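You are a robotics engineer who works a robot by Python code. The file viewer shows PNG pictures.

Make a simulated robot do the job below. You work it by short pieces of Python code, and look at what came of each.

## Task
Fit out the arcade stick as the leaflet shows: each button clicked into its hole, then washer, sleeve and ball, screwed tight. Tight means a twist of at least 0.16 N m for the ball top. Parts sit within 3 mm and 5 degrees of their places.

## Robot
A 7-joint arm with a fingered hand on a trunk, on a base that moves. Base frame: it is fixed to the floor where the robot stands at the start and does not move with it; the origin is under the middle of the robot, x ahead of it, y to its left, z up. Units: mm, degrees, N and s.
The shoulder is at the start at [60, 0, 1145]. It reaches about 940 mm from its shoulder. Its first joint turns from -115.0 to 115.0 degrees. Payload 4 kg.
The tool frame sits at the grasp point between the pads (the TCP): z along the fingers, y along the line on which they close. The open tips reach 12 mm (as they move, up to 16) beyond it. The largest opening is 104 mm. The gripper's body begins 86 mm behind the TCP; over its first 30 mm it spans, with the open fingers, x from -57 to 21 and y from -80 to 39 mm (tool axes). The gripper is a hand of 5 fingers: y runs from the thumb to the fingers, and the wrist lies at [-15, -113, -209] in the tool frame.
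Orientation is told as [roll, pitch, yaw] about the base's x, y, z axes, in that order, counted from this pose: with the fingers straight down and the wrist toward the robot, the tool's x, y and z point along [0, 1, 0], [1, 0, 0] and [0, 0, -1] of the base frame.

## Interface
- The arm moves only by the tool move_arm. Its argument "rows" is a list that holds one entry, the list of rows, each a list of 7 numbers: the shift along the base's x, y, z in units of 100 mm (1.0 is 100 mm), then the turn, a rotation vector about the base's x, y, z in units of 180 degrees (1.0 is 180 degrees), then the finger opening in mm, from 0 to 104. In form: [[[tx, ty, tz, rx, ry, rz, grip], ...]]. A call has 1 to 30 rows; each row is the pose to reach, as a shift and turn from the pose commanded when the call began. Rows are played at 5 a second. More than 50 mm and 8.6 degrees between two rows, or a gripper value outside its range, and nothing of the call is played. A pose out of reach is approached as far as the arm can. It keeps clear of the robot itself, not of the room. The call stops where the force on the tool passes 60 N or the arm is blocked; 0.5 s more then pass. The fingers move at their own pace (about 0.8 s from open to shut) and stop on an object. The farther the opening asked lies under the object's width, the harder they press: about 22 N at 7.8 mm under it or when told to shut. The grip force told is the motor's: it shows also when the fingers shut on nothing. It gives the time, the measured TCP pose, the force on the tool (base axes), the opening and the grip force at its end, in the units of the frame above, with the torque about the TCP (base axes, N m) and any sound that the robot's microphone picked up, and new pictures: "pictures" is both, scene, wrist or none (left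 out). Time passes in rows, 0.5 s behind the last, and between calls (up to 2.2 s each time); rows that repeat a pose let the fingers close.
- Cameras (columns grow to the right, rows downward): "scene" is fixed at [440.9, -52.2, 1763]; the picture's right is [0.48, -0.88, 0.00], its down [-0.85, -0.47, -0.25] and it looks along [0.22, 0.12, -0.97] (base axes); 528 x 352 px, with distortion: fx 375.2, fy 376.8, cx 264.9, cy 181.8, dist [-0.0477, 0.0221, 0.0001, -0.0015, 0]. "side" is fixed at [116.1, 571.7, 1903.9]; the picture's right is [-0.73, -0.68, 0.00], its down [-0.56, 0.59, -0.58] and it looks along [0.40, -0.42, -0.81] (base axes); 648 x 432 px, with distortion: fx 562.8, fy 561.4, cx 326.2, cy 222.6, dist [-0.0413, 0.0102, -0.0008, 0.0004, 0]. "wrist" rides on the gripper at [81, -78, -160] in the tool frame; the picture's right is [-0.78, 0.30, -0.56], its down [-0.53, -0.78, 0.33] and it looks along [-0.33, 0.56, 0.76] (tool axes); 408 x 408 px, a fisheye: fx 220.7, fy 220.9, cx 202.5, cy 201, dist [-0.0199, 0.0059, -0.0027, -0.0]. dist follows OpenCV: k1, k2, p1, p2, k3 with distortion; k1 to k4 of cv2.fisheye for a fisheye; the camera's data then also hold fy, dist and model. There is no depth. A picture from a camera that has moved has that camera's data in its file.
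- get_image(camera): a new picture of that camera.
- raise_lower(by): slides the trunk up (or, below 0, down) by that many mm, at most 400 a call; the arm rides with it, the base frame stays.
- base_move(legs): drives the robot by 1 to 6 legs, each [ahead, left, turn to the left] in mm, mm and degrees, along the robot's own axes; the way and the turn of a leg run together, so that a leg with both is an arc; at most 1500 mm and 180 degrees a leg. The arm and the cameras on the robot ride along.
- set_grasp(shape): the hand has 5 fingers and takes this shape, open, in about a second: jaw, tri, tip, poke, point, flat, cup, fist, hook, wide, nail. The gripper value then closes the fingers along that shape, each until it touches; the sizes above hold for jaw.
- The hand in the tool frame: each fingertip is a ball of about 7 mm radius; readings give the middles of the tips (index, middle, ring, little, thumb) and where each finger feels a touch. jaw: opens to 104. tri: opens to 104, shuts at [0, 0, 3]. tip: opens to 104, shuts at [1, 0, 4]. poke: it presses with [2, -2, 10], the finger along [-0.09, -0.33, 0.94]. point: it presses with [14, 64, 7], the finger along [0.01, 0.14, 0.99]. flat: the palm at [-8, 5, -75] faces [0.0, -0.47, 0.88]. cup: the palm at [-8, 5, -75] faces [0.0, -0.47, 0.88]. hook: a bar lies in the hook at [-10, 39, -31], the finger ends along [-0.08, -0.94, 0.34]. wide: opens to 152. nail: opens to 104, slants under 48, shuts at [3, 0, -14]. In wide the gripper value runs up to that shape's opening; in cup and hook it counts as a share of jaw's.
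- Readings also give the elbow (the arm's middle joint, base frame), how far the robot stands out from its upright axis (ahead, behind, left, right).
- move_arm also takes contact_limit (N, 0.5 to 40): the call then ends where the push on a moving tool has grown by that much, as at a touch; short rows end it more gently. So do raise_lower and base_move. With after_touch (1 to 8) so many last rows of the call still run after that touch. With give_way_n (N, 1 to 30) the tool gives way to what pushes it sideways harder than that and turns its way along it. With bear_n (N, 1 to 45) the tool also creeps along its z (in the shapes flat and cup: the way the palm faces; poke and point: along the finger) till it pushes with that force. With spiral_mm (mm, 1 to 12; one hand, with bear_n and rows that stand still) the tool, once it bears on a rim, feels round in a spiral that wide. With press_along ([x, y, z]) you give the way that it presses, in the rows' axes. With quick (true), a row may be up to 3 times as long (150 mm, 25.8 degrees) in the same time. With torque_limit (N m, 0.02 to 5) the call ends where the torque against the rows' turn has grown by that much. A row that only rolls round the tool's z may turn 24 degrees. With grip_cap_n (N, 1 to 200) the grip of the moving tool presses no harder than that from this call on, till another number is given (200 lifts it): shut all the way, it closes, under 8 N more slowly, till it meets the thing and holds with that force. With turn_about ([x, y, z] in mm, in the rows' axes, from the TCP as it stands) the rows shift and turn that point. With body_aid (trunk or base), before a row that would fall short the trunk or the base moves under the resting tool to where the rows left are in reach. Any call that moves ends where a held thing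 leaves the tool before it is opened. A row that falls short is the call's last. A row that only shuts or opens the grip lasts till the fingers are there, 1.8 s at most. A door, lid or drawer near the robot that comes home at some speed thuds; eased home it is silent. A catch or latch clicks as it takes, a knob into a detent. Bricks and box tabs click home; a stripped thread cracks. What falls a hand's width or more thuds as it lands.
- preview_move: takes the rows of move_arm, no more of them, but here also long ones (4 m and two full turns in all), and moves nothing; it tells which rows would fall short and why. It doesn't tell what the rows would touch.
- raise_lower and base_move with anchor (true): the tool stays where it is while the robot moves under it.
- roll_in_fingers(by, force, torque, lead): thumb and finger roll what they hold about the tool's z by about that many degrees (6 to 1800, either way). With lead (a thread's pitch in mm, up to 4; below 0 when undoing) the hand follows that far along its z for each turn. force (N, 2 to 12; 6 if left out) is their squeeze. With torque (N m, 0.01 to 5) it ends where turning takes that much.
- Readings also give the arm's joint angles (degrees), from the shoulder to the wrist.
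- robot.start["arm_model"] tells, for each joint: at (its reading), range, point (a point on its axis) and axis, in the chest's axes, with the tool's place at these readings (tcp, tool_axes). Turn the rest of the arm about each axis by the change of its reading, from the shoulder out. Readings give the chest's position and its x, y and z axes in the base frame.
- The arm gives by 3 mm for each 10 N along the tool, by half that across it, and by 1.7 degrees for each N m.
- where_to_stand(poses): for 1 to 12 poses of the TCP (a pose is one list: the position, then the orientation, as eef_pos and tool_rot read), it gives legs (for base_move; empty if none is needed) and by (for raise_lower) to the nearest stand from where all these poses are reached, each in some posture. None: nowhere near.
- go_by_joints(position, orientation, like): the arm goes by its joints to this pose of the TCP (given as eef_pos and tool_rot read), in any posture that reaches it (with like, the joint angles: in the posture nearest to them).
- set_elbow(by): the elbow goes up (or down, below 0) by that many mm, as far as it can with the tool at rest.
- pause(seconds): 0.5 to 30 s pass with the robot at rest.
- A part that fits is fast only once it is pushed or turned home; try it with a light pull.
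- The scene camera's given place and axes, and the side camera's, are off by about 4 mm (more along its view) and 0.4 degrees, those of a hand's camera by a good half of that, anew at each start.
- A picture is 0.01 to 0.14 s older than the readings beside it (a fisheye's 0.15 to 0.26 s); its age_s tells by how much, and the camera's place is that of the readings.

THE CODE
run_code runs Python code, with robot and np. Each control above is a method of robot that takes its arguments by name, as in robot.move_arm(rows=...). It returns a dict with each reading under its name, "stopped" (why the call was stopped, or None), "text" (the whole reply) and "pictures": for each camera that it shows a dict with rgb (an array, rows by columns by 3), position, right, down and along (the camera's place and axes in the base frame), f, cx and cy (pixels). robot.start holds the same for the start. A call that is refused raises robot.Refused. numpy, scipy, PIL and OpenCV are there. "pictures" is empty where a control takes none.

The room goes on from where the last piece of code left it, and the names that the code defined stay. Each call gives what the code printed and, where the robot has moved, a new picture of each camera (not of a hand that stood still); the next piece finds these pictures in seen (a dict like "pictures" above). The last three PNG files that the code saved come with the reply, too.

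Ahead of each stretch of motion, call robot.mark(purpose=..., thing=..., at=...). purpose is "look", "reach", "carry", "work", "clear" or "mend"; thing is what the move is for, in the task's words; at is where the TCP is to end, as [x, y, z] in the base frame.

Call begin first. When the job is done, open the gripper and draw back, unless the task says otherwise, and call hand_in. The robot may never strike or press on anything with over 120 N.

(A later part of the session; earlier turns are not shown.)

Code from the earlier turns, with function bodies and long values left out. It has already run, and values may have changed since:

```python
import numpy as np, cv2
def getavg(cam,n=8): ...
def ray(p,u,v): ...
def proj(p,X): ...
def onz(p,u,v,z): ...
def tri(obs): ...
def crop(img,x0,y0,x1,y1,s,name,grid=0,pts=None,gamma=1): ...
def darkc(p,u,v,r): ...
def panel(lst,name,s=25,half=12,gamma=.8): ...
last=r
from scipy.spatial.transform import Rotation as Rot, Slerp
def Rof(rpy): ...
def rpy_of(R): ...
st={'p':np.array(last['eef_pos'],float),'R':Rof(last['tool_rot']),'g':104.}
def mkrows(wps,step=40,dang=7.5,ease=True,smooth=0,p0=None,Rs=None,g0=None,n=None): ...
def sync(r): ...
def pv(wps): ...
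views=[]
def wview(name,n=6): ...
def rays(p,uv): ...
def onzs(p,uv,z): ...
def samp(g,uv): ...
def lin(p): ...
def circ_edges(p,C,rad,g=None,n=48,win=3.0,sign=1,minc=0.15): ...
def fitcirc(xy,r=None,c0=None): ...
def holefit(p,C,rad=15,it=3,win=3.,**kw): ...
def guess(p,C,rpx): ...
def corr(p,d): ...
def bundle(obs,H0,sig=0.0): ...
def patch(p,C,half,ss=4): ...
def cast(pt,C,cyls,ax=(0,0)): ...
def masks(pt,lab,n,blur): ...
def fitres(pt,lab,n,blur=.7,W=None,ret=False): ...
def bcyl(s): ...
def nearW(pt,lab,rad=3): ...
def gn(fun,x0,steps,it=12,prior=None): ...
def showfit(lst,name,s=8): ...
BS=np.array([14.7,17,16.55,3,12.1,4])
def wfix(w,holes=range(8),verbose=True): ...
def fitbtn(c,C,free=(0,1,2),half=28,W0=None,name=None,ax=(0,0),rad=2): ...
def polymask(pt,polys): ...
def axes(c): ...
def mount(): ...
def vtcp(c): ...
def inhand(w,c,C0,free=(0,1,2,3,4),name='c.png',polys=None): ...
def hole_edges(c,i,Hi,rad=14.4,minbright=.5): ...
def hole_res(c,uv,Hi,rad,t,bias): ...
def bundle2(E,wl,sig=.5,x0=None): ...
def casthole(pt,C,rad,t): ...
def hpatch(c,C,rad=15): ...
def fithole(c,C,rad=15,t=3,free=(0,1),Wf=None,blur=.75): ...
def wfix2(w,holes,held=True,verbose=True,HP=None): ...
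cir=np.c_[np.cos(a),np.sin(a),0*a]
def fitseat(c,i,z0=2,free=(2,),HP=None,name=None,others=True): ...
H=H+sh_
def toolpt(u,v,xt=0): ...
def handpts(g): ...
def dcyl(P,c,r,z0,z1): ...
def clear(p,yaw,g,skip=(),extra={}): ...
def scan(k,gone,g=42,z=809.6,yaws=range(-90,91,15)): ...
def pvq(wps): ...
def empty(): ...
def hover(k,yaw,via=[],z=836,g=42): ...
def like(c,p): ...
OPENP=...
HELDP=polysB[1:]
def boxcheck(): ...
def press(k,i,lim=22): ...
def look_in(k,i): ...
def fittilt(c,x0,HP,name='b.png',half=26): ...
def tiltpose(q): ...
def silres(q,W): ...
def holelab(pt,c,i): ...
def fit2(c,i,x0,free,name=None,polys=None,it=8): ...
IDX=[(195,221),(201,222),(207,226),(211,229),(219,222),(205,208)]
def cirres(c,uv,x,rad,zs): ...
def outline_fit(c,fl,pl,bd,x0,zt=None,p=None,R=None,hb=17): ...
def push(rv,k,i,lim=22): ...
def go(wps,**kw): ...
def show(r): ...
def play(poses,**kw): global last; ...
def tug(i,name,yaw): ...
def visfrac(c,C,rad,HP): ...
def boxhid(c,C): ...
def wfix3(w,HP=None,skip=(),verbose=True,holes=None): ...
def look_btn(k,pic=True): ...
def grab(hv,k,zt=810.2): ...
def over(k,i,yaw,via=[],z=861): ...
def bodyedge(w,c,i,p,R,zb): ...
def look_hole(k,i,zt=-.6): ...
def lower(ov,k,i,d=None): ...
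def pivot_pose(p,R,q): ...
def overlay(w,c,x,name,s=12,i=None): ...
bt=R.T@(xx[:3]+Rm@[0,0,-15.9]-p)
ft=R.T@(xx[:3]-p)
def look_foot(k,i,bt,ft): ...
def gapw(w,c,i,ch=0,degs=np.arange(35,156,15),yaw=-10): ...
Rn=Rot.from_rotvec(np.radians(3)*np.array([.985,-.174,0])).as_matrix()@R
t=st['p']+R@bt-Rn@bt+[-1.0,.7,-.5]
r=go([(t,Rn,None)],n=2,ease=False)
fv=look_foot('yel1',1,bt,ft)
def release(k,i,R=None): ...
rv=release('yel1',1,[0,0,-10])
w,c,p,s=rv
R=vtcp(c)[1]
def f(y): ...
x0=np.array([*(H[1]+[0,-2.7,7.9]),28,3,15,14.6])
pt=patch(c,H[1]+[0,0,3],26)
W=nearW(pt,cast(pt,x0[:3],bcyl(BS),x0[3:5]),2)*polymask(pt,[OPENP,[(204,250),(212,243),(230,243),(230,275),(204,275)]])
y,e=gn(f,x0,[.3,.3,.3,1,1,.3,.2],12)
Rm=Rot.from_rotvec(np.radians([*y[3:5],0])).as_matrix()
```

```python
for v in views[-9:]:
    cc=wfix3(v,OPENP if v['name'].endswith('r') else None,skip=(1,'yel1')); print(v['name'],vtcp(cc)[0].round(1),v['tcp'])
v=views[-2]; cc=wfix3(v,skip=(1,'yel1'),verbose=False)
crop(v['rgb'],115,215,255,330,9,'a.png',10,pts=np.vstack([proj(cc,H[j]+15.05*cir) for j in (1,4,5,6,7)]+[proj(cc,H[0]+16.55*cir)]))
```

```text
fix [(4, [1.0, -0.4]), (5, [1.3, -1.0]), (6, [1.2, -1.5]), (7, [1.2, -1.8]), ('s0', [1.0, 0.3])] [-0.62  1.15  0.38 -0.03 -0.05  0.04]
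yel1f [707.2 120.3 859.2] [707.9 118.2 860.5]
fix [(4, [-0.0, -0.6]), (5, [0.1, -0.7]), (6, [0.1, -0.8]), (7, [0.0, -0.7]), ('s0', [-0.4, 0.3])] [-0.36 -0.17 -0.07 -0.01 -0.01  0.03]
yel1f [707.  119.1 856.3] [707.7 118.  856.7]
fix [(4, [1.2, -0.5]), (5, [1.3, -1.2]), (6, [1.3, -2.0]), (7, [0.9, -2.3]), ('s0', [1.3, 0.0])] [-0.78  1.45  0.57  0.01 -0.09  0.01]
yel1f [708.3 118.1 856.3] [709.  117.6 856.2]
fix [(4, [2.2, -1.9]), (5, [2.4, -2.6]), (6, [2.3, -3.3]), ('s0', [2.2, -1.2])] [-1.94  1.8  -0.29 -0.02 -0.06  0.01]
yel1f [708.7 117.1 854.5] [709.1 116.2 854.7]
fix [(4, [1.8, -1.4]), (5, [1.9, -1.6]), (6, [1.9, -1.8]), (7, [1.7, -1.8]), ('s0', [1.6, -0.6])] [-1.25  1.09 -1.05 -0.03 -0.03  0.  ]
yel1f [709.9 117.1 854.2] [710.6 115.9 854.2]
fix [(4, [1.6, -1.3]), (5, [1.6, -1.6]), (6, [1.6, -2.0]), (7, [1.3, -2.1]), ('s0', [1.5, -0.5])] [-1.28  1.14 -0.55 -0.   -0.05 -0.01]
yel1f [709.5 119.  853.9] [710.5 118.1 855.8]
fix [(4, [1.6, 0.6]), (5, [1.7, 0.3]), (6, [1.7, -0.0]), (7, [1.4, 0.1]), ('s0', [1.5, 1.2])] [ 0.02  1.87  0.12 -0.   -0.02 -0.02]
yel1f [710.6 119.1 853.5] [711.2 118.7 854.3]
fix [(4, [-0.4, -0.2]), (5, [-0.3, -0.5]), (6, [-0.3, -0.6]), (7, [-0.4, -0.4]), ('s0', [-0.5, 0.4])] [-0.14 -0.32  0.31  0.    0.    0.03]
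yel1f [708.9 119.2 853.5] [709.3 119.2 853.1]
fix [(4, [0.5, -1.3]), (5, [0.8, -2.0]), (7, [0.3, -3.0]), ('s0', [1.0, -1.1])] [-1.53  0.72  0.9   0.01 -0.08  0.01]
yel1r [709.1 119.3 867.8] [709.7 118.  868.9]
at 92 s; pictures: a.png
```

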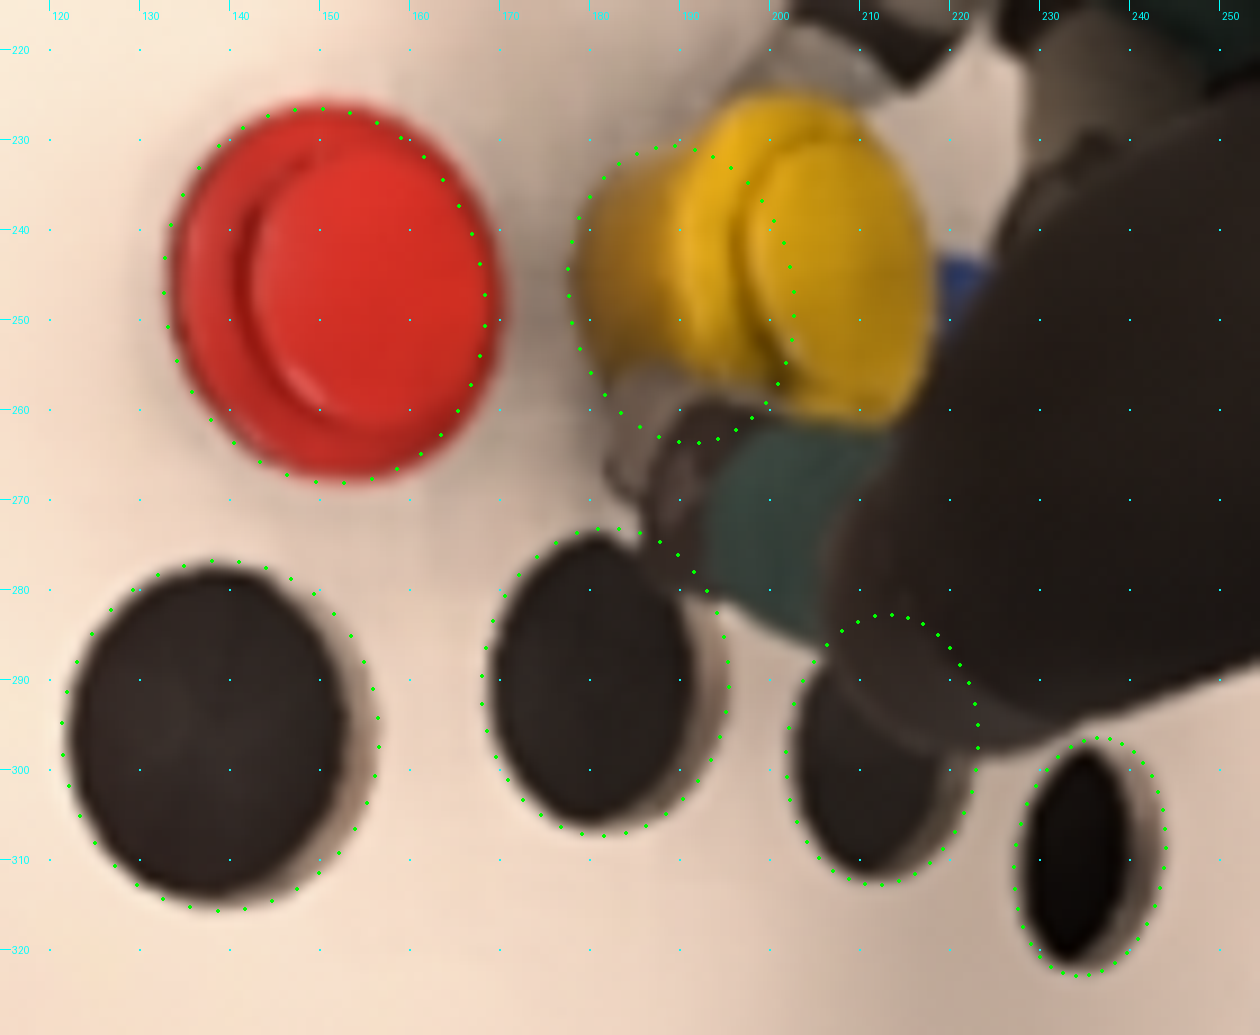

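```python
robot.mark(purpose='mend',thing='yellow button',at=[707,113,853])
Cy=H[1]+[.6,-3.4,7.9]; axy=(28.6,-1)
Rg=Rof([28,0,-2]); up=-Rg[:,2]; print(up)
tg=Cy+up*4.7; off=st['p']-p; print(tg)
wps=[(tg+off+[0,0,9],Rg,41)]
if pvq(wps):
    go(wps)
    w=wview('yt'); c=wfix3(w,OPENP,skip=(1,)); p,R=vtcp(c); print(p.round(1),rpy_of(R).round(1))
    x,e=fitbtn(c,Cy,free=(0,1),ax=axy,name='b.png',W0=lambda pt:polymask(pt,[OPENP])); print(x.round(1),Cy,e)
    Rm=Rot.from_rotvec(np.radians([*axy,0])).as_matrix()
    crop(w['rgb'],150,195,250,295,9,'a.png',10,pts=np.vstack([proj(c,Cy+(16.55*cir+[0,0,1.5])@Rm.T),proj(c,Cy+(12.1*cir+[0,0,7])@Rm.T)]))
```

```text
[-0.01638432 -0.46918557  0.88294759]
[706.53395482 112.52553754 852.66895168]
preview: every row is in reach
pos [709.1, 113.6, 861.4] rot [28.0, 0.5, -1.8] F [-0.3, -0.4, 0.2] M [-0.01, 0.01, 0.02] open 41.6 gf 0.0 t 93.3 q [-28.3, 61.9, -44.2, 114.5, 128.4, 60.6, -91.8]
   cmd [707.5 111.8 862.4] [28.  0. -2.]
fix [(4, [-0.2, -0.1]), (5, [-0.0, -0.5]), (6, [0.2, -0.9]), (7, [0.3, -1.0]), ('s0', [0.2, 0.0])] [-0.37  0.46  1.17 -0.01  0.03  0.16]
[707.7 113.4 861. ] [28.   0.4 -1.9]
[707.1 114.4 848.5  28.6  -1. ] [706.61096113 114.73070973 848.51909799] 0.030571522950222158
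at 93 s; pictures: scene, wrist, side, b.png, a.png
```

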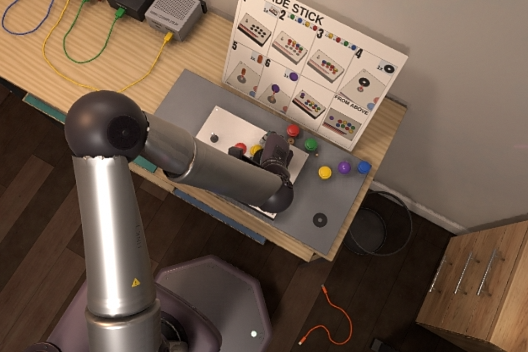

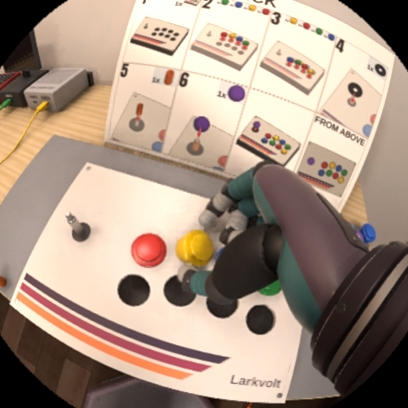

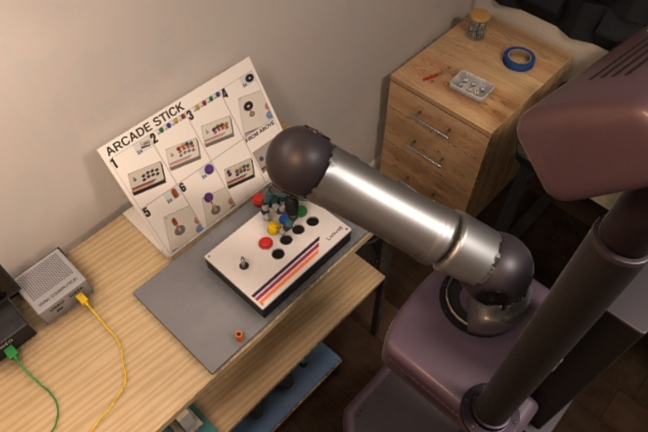

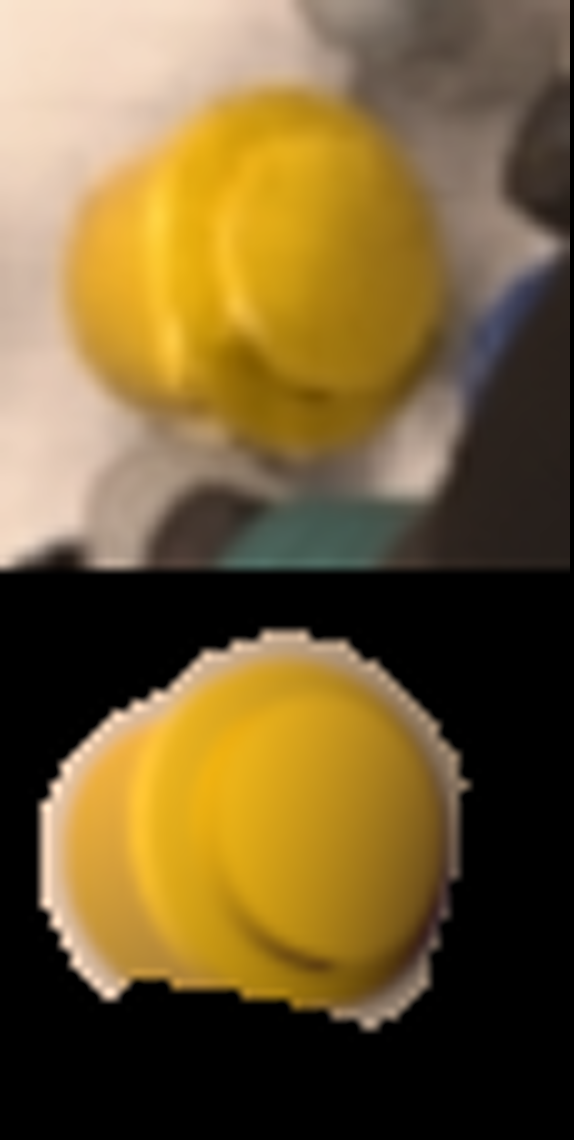

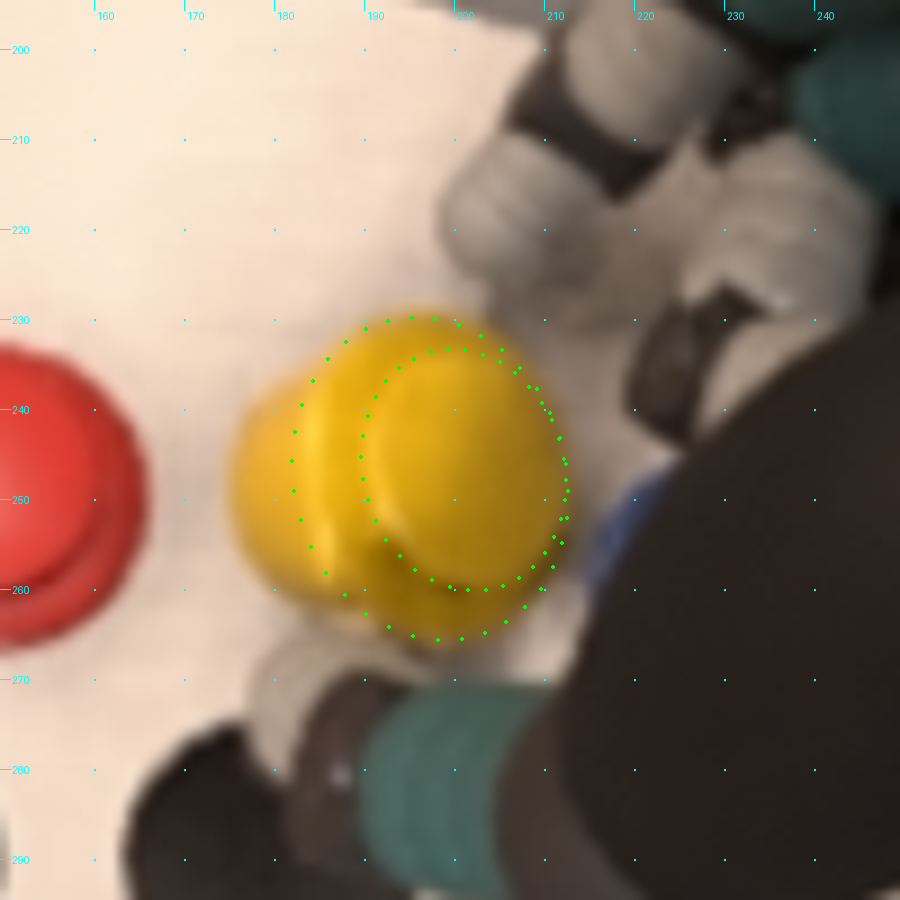

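```python
cA=rv[1]; ptA=patch(cA,H[1]+[0,0,3],26); ptB=patch(c,H[1]+[0,0,3],26)
x0=np.array([*Cy,28.6,-1,16.5,14.3,16.55,3,12.1,4.])
WA=nearW(ptA,cast(ptA,x0[:3],bcyl(BS),x0[3:5]),2)*polymask(ptA,[OPENP,[(204,250),(212,243),(230,243),(230,275),(204,275)]])
WB_=nearW(ptB,cast(ptB,x0[:3],bcyl(BS),x0[3:5]),2)*polymask(ptB,[OPENP])
def f(y):
    S=[y[6],y[5],*y[7:11]]
    return np.r_[fitres(ptA,cast(ptA,y[:3],bcyl(S),y[3:5]),7,W=WA),fitres(ptB,cast(ptB,y[:3],bcyl(S),y[3:5]),7,W=WB_)]
y,e=gn(f,x0,[.3,.3,.3,1,1,.3,.2,.2,.3,.2,.3],10); print((y[:3]-H[1]).round(1),y[3:].round(1),e)
Rm=Rot.from_rotvec(np.radians([*y[3:5],0])).as_matrix(); print('foot ring',((y[:3]+(y[6]*cir+[0,0,-y[5]])@Rm.T)-H[1])[::9].round(1))
Cy=np.array([707.0,114.5,848.5]); tg=Cy+up*4.9; d=tg-p; print(d)
t=st['p']+[d[0],d[1],0]
r=go([(t+[0,0,-4],None,None),(t+[0,0,-12],None,None)],step=3,smooth=0,ease=False,contact_limit=3)
w=wview('yt2'); c=wfix3(w,OPENP,skip=(1,),verbose=False); p,R=vtcp(c); print(p.round(1),rpy_of(R).round(1),'flange underside in tool',(R.T@(Cy-p)).round(1))
```

```text
[ 0.3 -3.2  9.3] [29.9 -1.4 16.2 13.8 16.4  3.  12.3  3.9] 0.027519493040775226
foot ring [[ 14.5   4.8  -4.3]
 [  0.6  16.8   2.2]
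 [-13.2   5.   -5. ]
 [  0.7  -7.1 -11.6]]
[-0.74994112 -1.18785017 -8.12912444]
pos [706.6, 110.9, 853.7] rot [27.9, 0.4, -1.7] F [-0.9, 0.8, 2.1] M [0.0, -0.02, 0.0] open 40.8 gf 0.2 t 95.0 q [-27.6, 63.1, -43.6, 114.4, 129.5, 61.3, -93.0]
   > touch: [[-5.6, 27.5, 11.6], -, -, -, -]
   > stopped in row 5: the force on the tool changed by as much as was asked; the commanded pose now lies on the row's line, as far along as the tool got
   cmd [706.6 110.9 853.7] [27.9  0.4 -1.7]
[705.5 111.2 852.7] [28.   0.4 -1.8] flange underside in tool [0.9 1.4 5.2]
at 95 s; pictures: scene, wrist, side
```

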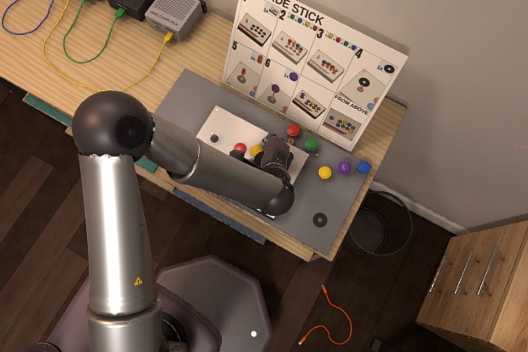

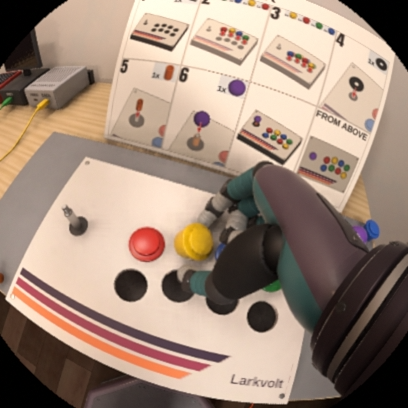

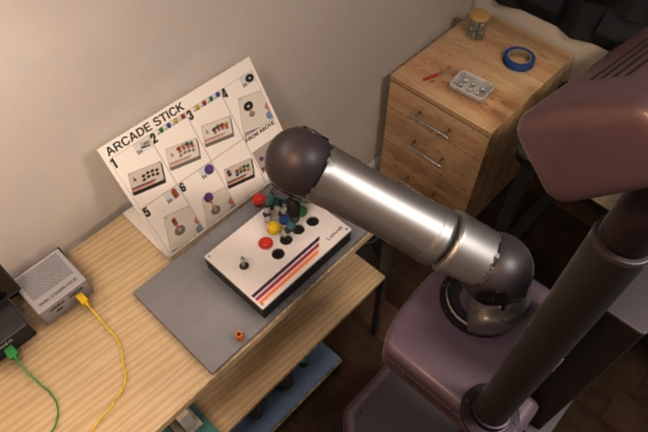

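```python
r=go([(st['p']+[.7,1.3,.2],None,40)],post=[20],grip_cap_n=7); print(r['fingertips'])
w=wview('yt3'); c=wfix3(w,skip=(1,),verbose=False); p,R=vtcp(c); print(p.round(1),rpy_of(R).round(1),'flange in tool',(R.T@(y[:3]-p)).round(1))
crop(w['rgb'],160,210,230,275,10,'a.png',10,gamma=.9)
```

```text
pos [705.3, 112.6, 853.9] rot [27.9, 0.4, -1.6] F [0.3, 0.9, 0.7] M [-0.01, 0.0, 0.02] open 31.6 gf 5.0 t 96.4 q [-27.8, 63.1, -43.4, 114.3, 129.6, 61.0, -92.9]
   > touch: [[-1.9, 18.2, 4.4], -, -, -, [-1.2, -16.1, 1.7]]
   cmd [707.3 112.2 853.9] [27.9  0.4 -1.7]
[[0.6, 21.4, 3.7], [-8.7, -3.7, -55.2], [-25.0, -7.2, -63.4], [-36.3, -6.6, -68.2], [-0.1, -21.9, 2.7]]
[705.6 113.1 852.3] [27.9  0.5 -1.8] flange in tool [0.5 0.6 2.9]
at 96 s; pictures: scene, wrist, side, a.png
```

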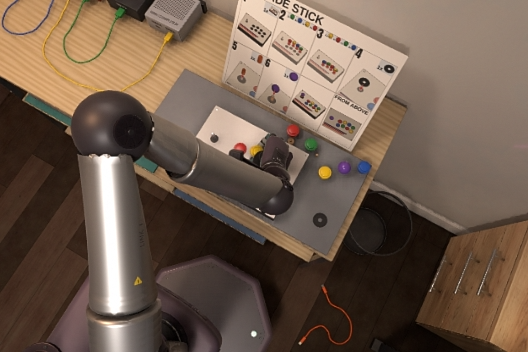

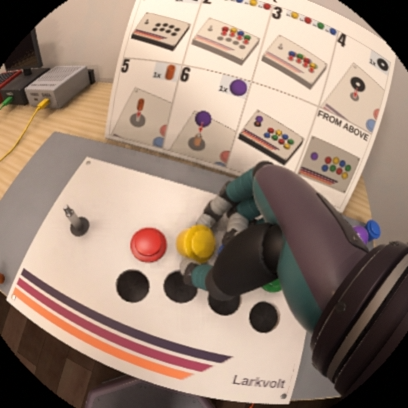

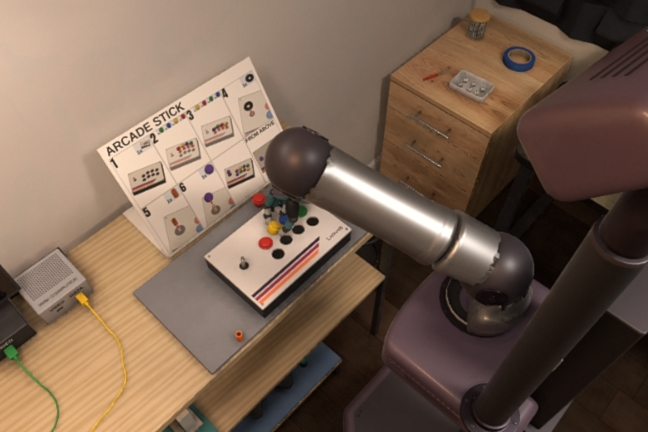

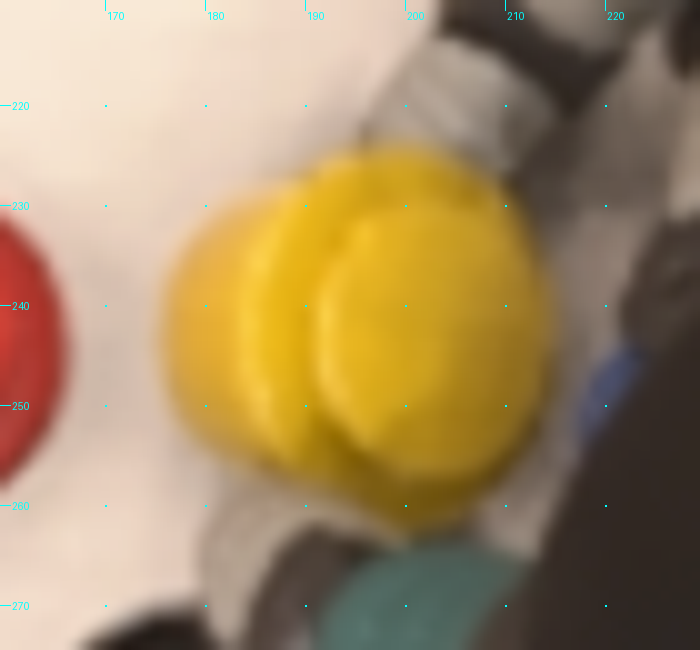

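```python
p0=st['p'].copy(); off=np.array([.8,0,1.2])
r=go([(p0+19*np.array([0,-.32,.95]),None,None),(H[1]+off+[0,-4,31],[12,0,-4],None),(H[1]+off+[0,0,28],[0,0,-5],None),(H[1]+off+[0,0,24.5],None,None)],step=10,smooth=.4); print(r['fingertips'])
import re,ast
def touches(r):
    m=re.search(r'touch: (.*)',r['text'])
    if not m: return None
    return [np.array(ast.literal_eval(x)) for x in re.findall(r'\[[-0-9., ]+\]',m.group(1))]
def look_eq(k,i,zt=3.):
    w=wview(k+'e'); c=wfix3(w,skip=(i,k),verbose=False); p,R=vtcp(c); out=[]
    for t in (-6,0,6):
        xx,e=fit2(c,i,pivot_pose(p,R,[0,0,zt,t,0]),(0,1,3,4),polys=HELDP+[IDX],it=6); out.append((e,xx))
    for e,xx in out:
        Rm=Rot.from_rotvec(np.radians([*xx[3:],0])).as_matrix(); print(round(e,4),'in tool',(R.T@(xx[:3]-p)).round(1),'tilt',xx[3:].round(1),'foot-hole',(xx[:3]+Rm@[0,0,-16.5]-H[i]).round(1))
    xx=min(out,key=lambda q:q[0])[1]; print('vtcp',p.round(1),rpy_of(R).round(1))
    overlay(w,c,xx,'a.png'); crop(w['rgb'],165,215,225,270,12,'b.png',10,pts=proj(c,H[i]+15.05*cir[::2]))
    return w,c,p,xx
ev=look_eq('yel1',1)
```

```text
pos [707.9, 117.5, 867.2] rot [0.0, -0.5, -5.0] F [0.0, 0.3, 0.6] M [0.05, -0.04, -0.02] open 27.3 gf 6.4 t 98.5 q [-50.5, 59.8, -51.6, 116.4, 132.0, 28.7, -92.0]
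   > touch: [[0.2, 15.7, 2.2], -, -, -, [-1.3, -15.2, 2.3]]
   cmd [706.8 118.1 866.3] [ 0.  0. -5.]
[[0.1, 21.3, 4.1], [-7.6, -2.0, -59.4], [-24.1, -3.9, -65.4], [-37.4, -5.3, -70.5], [-0.2, -21.1, 3.5]]
0.0644 in tool [-0.1 -0.3  3. ] tilt [ 0.8 -5.9] foot-hole [ 1.9 -0.   5.7]
0.0651 in tool [-0.4 -0.5  3. ] tilt [ 2.6 -6.4] foot-hole [1.9 0.2 5.7]
0.0643 in tool [-0.5 -0.5  3. ] tilt [ 3.8 -6.6] foot-hole [1.9 0.4 5.7]
vtcp [706.6 117.9 865.7] [ 0.  -0.5 -5.1]
at 99 s; pictures: scene, wrist, side, a.png, b.png
```

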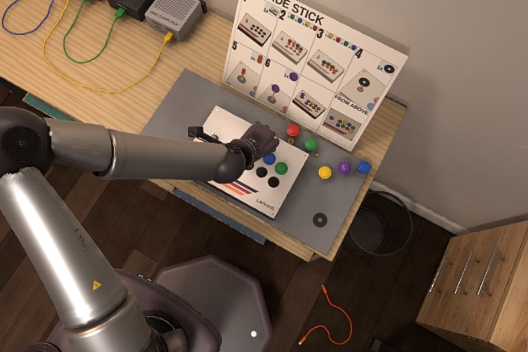

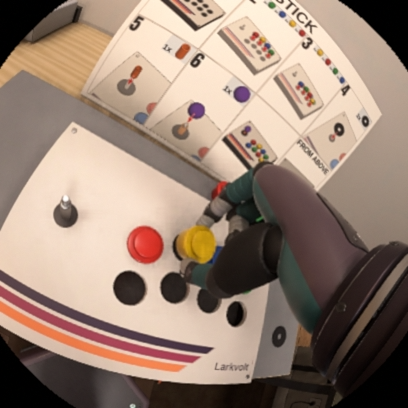

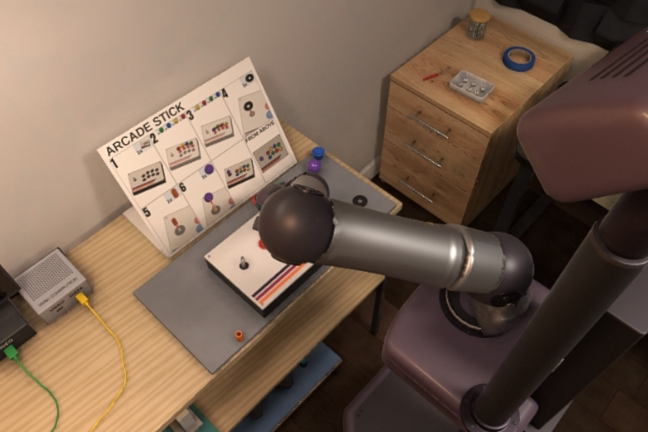

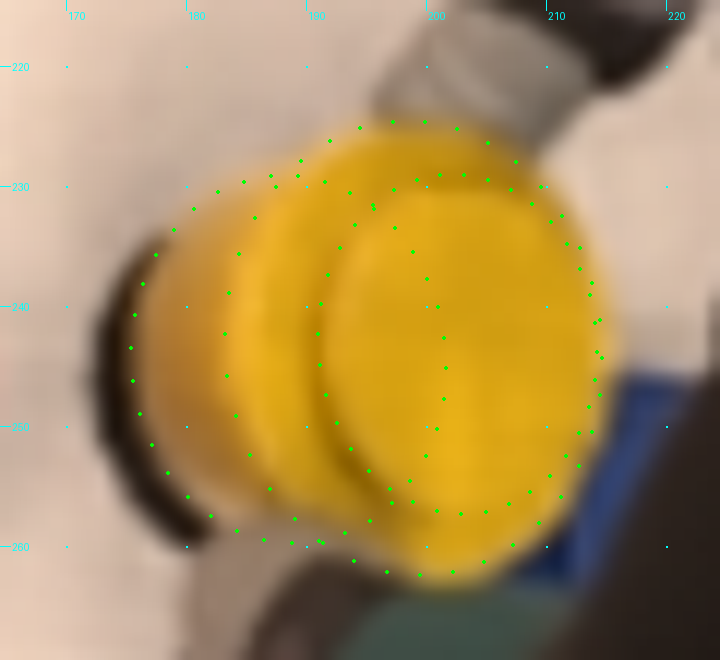

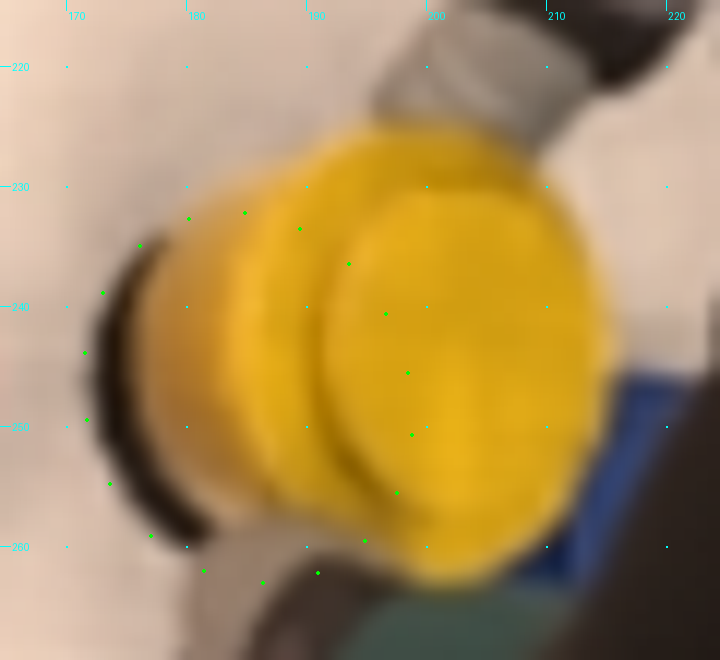

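```python
def level(ev,i,tilt=None,h=1.8,dxy=(0,0)):
    w,c,p,xx=ev; R=vtcp(c)[1]; xx=xx.copy()
    Rm=Rot.from_rotvec(np.radians([*xx[3:],0])).as_matrix()
    bt=R.T@(xx[:3]+Rm@[0,0,-17]-p); ft=R.T@(xx[:3]-p); upt=R.T@Rm[:,2]
    Rl=Rm if tilt is None else Rot.from_rotvec(np.radians([*tilt,0])).as_matrix()
    dR=Rl.T; tgt=H[i]+[*dxy,h]-dR@R@bt
    go([(st['p']+tgt-p,dR@st['R'],None)],step=4,dang=4)
    return bt,ft,upt
def look_foot(k,i,G):
    bt,ft,upt=G
    w=wview(k+'f'); c=wfix3(w,skip=(i,k),verbose=False); p,R=vtcp(c); F=p+R@bt
    up=R@upt; rv=np.degrees(np.cross([0,0,1],up))
    xx,e=fit2(c,i,[*(p+R@ft),*rv[:2]],(0,1,3,4),polys=HELDP+[IDX],it=6); Rm=Rot.from_rotvec(np.radians([*xx[3:],0])).as_matrix()
    print('vtcp',p.round(1),rpy_of(R).round(1),'foot-hole (carried)',(F-H[i]).round(2),'tilt',rv[:2].round(1),'| refit',(xx[:3]+Rm@[0,0,-17]-H[i]).round(2),xx[3:].round(1),'gap',gapw(w,c,i,yaw=rpy_of(R)[2]))
    crop(w['rgb'],160,215,225,272,11,'a.png',10,gamma=.9,pts=np.vstack([proj(c,H[i]+15.05*cir[::2]),proj(c,[*H[i,:2],F[2]]+14.1*cir)]))
    crop(w['rgb'],160,215,225,272,11,'b.png',10,gamma=.9)
    return w,c,p,F
G=level(ev,1,tilt=(2.5,-6.3))
fv=look_foot('yel1',1,G)
```

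```text
pos [707.3, 118.3, 863.5] rot [-2.9, 5.8, -5.0] F [0.1, 0.0, -0.1] M [-0.02, -0.01, 0.0] open 27.3 gf 7.5 t 99.7 q [-43.5, 53.7, -42.9, 111.8, 110.5, 17.9, -79.4]
   > touch: [[0.0, 15.5, 2.7], -, -, -, [-1.0, -16.3, 2.5]]
   cmd [707.  118.5 862.9] [-3.1  6.1 -5.2]
vtcp [706.7 118.8 862.2] [-2.9  5.8 -5.2] foot-hole (carried) [-0.19  0.53  1.66] tilt [ 1.5 -0.1] | refit [-0.25  1.06  1.69] [ 3.6 -0.5] gap [0.58 0.37 1.04 1.77 1.66 1.9  1.78 1.33 1.89]
at 100 s; pictures: scene, wrist, side, a.png, b.png
```

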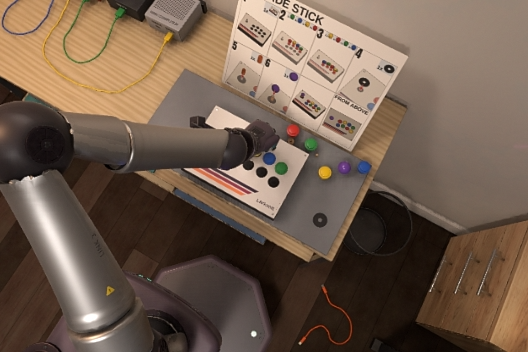

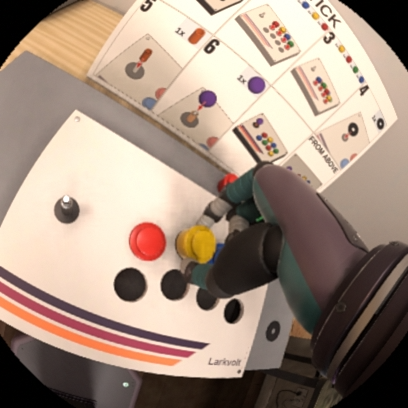

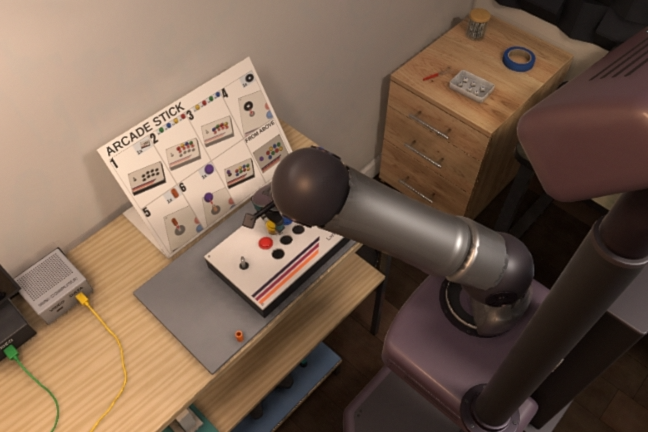

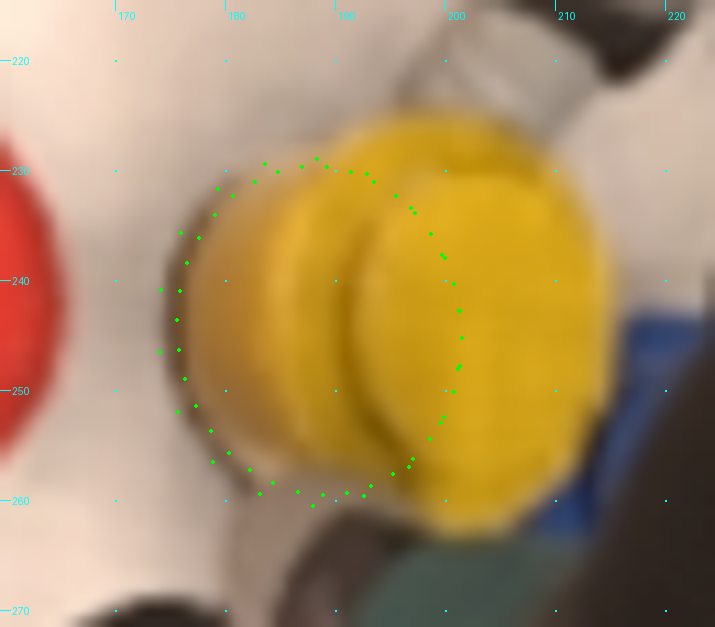

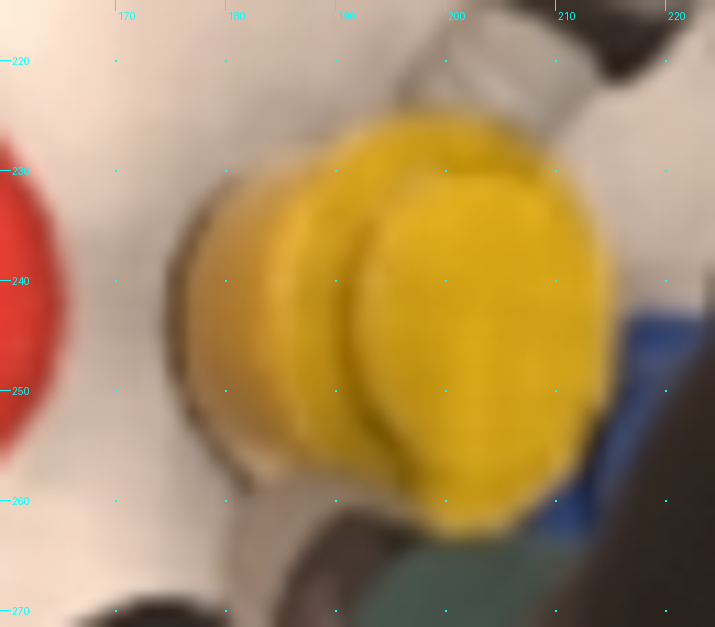

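```python
r=go([(st['p']+[0,0,-12],None,None)],n=6,ease=False,contact_limit=2.5)
fv=look_foot('yel1',1,G)
```

```text
pos [706.6, 118.5, 858.8] rot [-2.9, 5.9, -5.1] F [0.0, 0.2, 0.2] M [0.02, 0.02, -0.01] open 26.2 gf 6.8 t 101.1 q [-43.8, 54.7, -43.3, 111.8, 112.3, 18.6, -80.5]
   > touch: [[-0.8, 15.7, 2.6], -, -, -, [-0.9, -15.2, 0.5]]
   > stopped in row 5: the force on the tool changed by as much as was asked; the commanded pose now lies on the row's line, as far along as the tool got
   cmd [706.6 118.5 858.8] [-2.9  5.9 -5.1]
vtcp [706.  119.7 857.6] [-2.9  5.8 -5.2] foot-hole (carried) [-0.87  1.49 -2.96] tilt [ 1.5 -0.1] | refit [-0.84 -0.92 -2.96] [-0.1  0.3] gap [1.36 1.32 1.5  1.24 1.26 1.26 1.08 1.16 0.76]
at 101 s; pictures: scene, wrist, side, a.png, b.png
```

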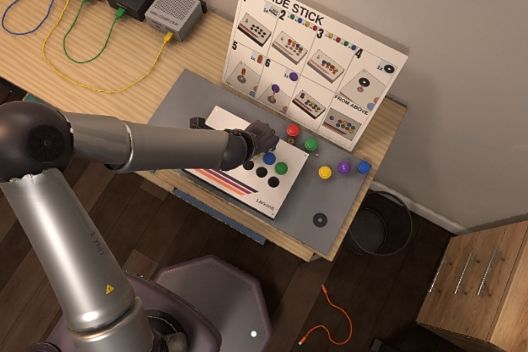

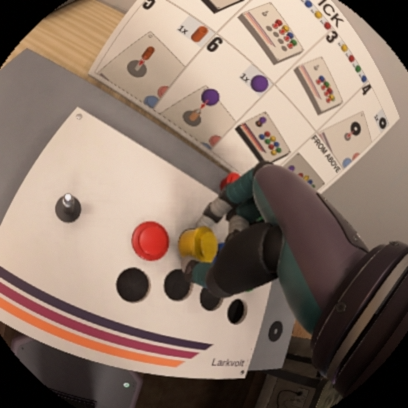

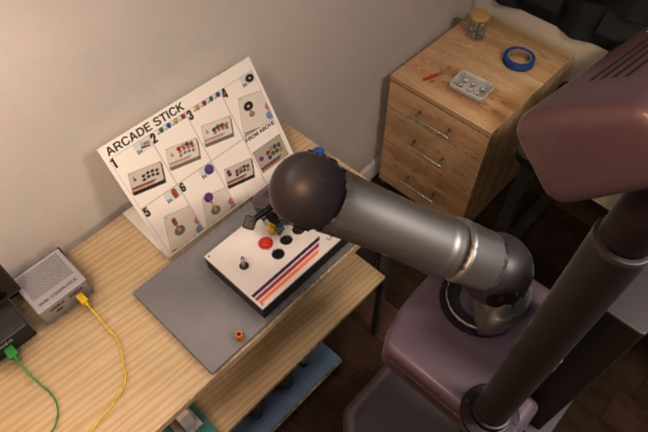

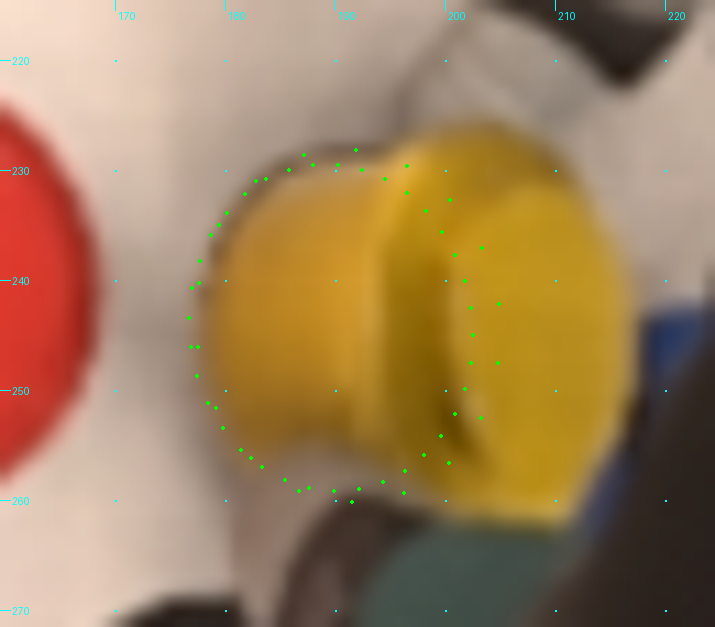

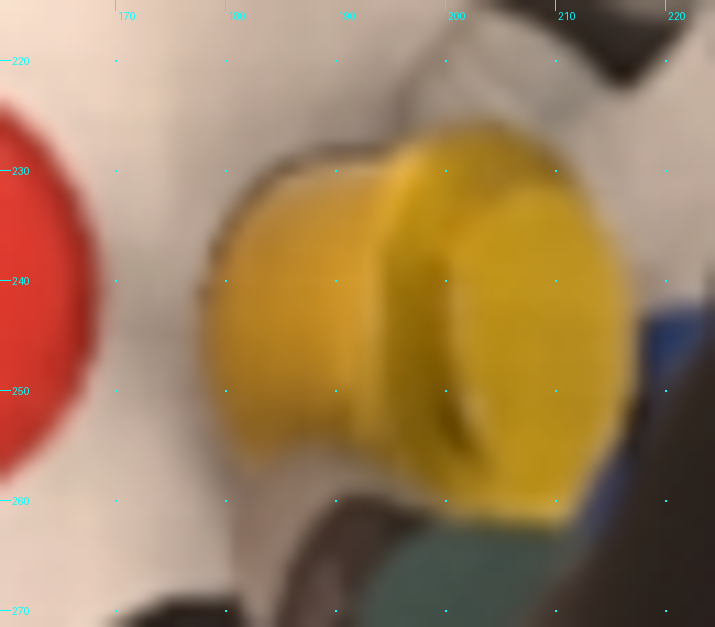

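```python
w,c,p,F=fv; R=vtcp(c)[1]; print(last['fingertips'])
BLUEP=[(217,241),(230,241),(230,266),(211,264),(217,252)]
BS[0]=14.3
out=[]
for t in (15,22,29):
  for zt in (0.,2.):
    xx,e=fit2(c,1,pivot_pose(p,R,[-2,-1,zt,t,0]),(0,1,3,4),polys=HELDP+[IDX,BLUEP],it=8); Rm=Rot.from_rotvec(np.radians([*xx[3:],0])).as_matrix()
    ring=(xx[:3]+(14.5*cir+[0,0,-16.8])@Rm.T-H[1])[::9]
    print(t,zt,round(e,4),(R.T@(xx[:3]-p)).round(1),xx[3:].round(1),'left',ring[1].round(1),'right',ring[3].round(1)); out.append((e,xx))
xx=min(out,key=lambda q:q[0])[1]; overlay(w,c,xx,'a.png')
```

```text
[[0.0, 19.5, 4.0], [-7.6, -2.0, -59.4], [-24.1, -3.9, -65.4], [-37.4, -5.3, -70.5], [0.2, -20.7, 2.9]]
15 0.0 0.0481 [-2.8 -1.5  0.1] [14.5  6.1] left [-3.3 17.2  4.6] right [ -3.7 -10.9  -2.7]
15 2.0 0.0492 [-3.5 -0.7  2. ] [12.3  3.6] left [-2.2 15.8  1.9] right [ -2.4 -12.5  -4.3]
22 0.0 0.0453 [-3.3 -1.5  0.1] [21.6  3.7] left [-2.7 18.1  6.9] right [-3.1 -8.9 -3.8]
22 2.0 0.0471 [-4.  -0.8  2.1] [17.3  2.8] left [-2.1 16.5  3.4] right [ -2.3 -11.2  -5.2]
29 0.0 0.045 [-3.4 -1.6  0.1] [22.1  3.3] left [-2.7 18.2  7. ] right [-3.  -8.7 -3.8]
29 2.0 0.0451 [-4.2 -0.6  2.1] [22.1  2.9] left [-1.9 17.1  5.1] right [-2.2 -9.7 -5.8]
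at 101 s; pictures: a.png
```

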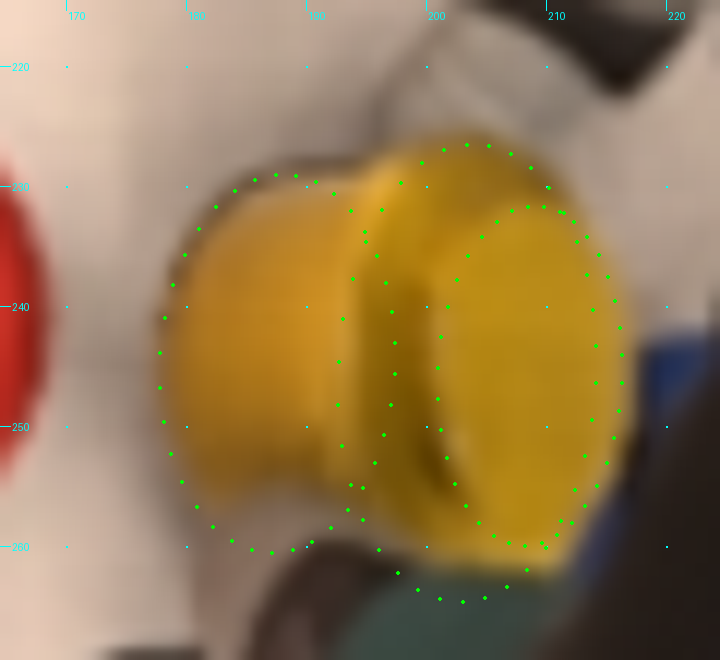

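```python
robot.mark(purpose='mend',thing='yellow button',at=[706,121,855])
RF=14.5; HB=16.8
def grip_of(c,xx):
    p,R=vtcp(c); Rm=Rot.from_rotvec(np.radians([*xx[3:],0])).as_matrix()
    return R.T@(xx[:3]-p),R.T@Rm   # flange origin and the button's axes in the tool frame
def pose_for(G,Rw,foot):
    """TCP pose that gives the button the axes Rw (z up) and its foot's centre at foot"""
    ft,Rb=G; R=Rw@Rb.T; return np.array(foot)+Rw@[0,0,HB]-R@ft,R
def lean(th,lowdir):
    """axes of a button that leans th degrees toward lowdir"""
    return Rot.from_rotvec(np.radians(th)*np.cross([0,0,1],lowdir)).as_matrix()
def lowfoot(i,th,lowdir,rad,depth):
    Rw=lean(th,lowdir); return Rw,H[i]+rad*lowdir-[0,0,depth]-Rw@(RF*lowdir)
xx,e=fit2(c,1,pivot_pose(p,R,[-3.7,-1.1,1.1,22,0]),(0,1,3,4),polys=HELDP+[IDX,BLUEP],it=8); print(xx.round(1))
G=grip_of(c,xx); low=np.array([-.087,-.996,0]); off=st['p']-p; dR=st['R']@R.T
wp=[(st['p']+[.5,0,1],None,None)]
for th,rad,dep in ((10,12.6,3),(10,15.0,3)):
    P_,R_=pose_for(G,*lowfoot(1,th,low,rad,dep)); wp.append((P_+off,dR@R_,None)); print(P_.round(1),rpy_of(R_).round(1))
r=go(wp,step=1.5,dang=4,smooth=0,ease=False); print(r['fingertips'])
def look_lean(k,i,G,low,polys=[],refit=True):
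    w=wview(k+'l'); c=wfix3(w,skip=(i,k),verbose=False); p,R=vtcp(c); ft,Rb=G
    up=(R@Rb)[:,2]; rv=np.cross([0,0,1],up); rv=rv/np.linalg.norm(rv)*np.degrees(np.arccos(up[2])); x0=np.r_[p+R@ft,rv[:2]]
    xx,e=fit2(c,i,x0,(0,1,3,4),polys=HELDP+[IDX]+polys,it=8)
    for nm,x_ in (('carried',x0),('refit',xx)):
        Rm=Rot.from_rotvec(np.radians([*x_[3:],0])).as_matrix(); F=x_[:3]+Rm@[0,0,-HB]-H[i]
        print(nm,'in tool',(R.T@(x_[:3]-p)).round(1),'tilt',x_[3:].round(1),'foot',F.round(1),'low',(F+Rm@(RF*low)).round(1),'high',(F-Rm@(RF*low)).round(1))
    print('vtcp',p.round(1),rpy_of(R).round(1),'err',round(e,3))
    overlay(w,c,xx,'a.png',s=11); crop(w['rgb'],165,215,225,270,11,'b.png',10,pts=proj(c,H[i]+15.05*cir[::2]))
    return w,c,p,xx
lv=look_lean('yel1',1,G,low,[BLUEP])
```

```text
[704.2 115.9 856.8  20.7   5.1]
[707.6 120.8 856.9] [-13.   -1.2  -6.2]
[707.4 118.4 856.9] [-13.   -1.2  -6.2]
pos [708.0, 115.6, 859.1] rot [-13.1, -1.3, -6.1] F [0.0, -0.8, 0.2] M [0.0, 0.04, 0.0] open 24.8 gf 6.8 t 102.6 q [-58.4, 64.3, -53.2, 113.5, 127.7, 14.9, -85.6]
   > touch: [[-0.9, 15.1, 2.1], -, -, -, [-1.4, -15.0, 1.4]]
   cmd [708.1 117.2 858.2] [-13.1  -1.1  -6.1]
[[0.0, 19.5, 4.0], [-7.6, -2.0, -59.4], [-24.1, -3.9, -65.4], [-37.4, -5.3, -70.5], [0.2, -20.7, 2.9]]
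carried in tool [-3.9 -1.3  1.1] tilt [ 9.8 -0.9] foot [-0.1 -0.7  0.2] low [ -1.3 -14.9  -2.2] high [ 1.2 13.5  2.7]
refit in tool [-4.8 -1.3  1.3] tilt [10.6 -2.2] foot [ 0.2 -1.4  0.3] low [ -1.  -15.6  -2.4] high [ 1.4 12.8  3. ]
vtcp [707.4 118.5 857.7] [-13.1  -1.2  -6.2] err 0.05
at 103 s; pictures: scene, wrist, side, a.png, b.png
```

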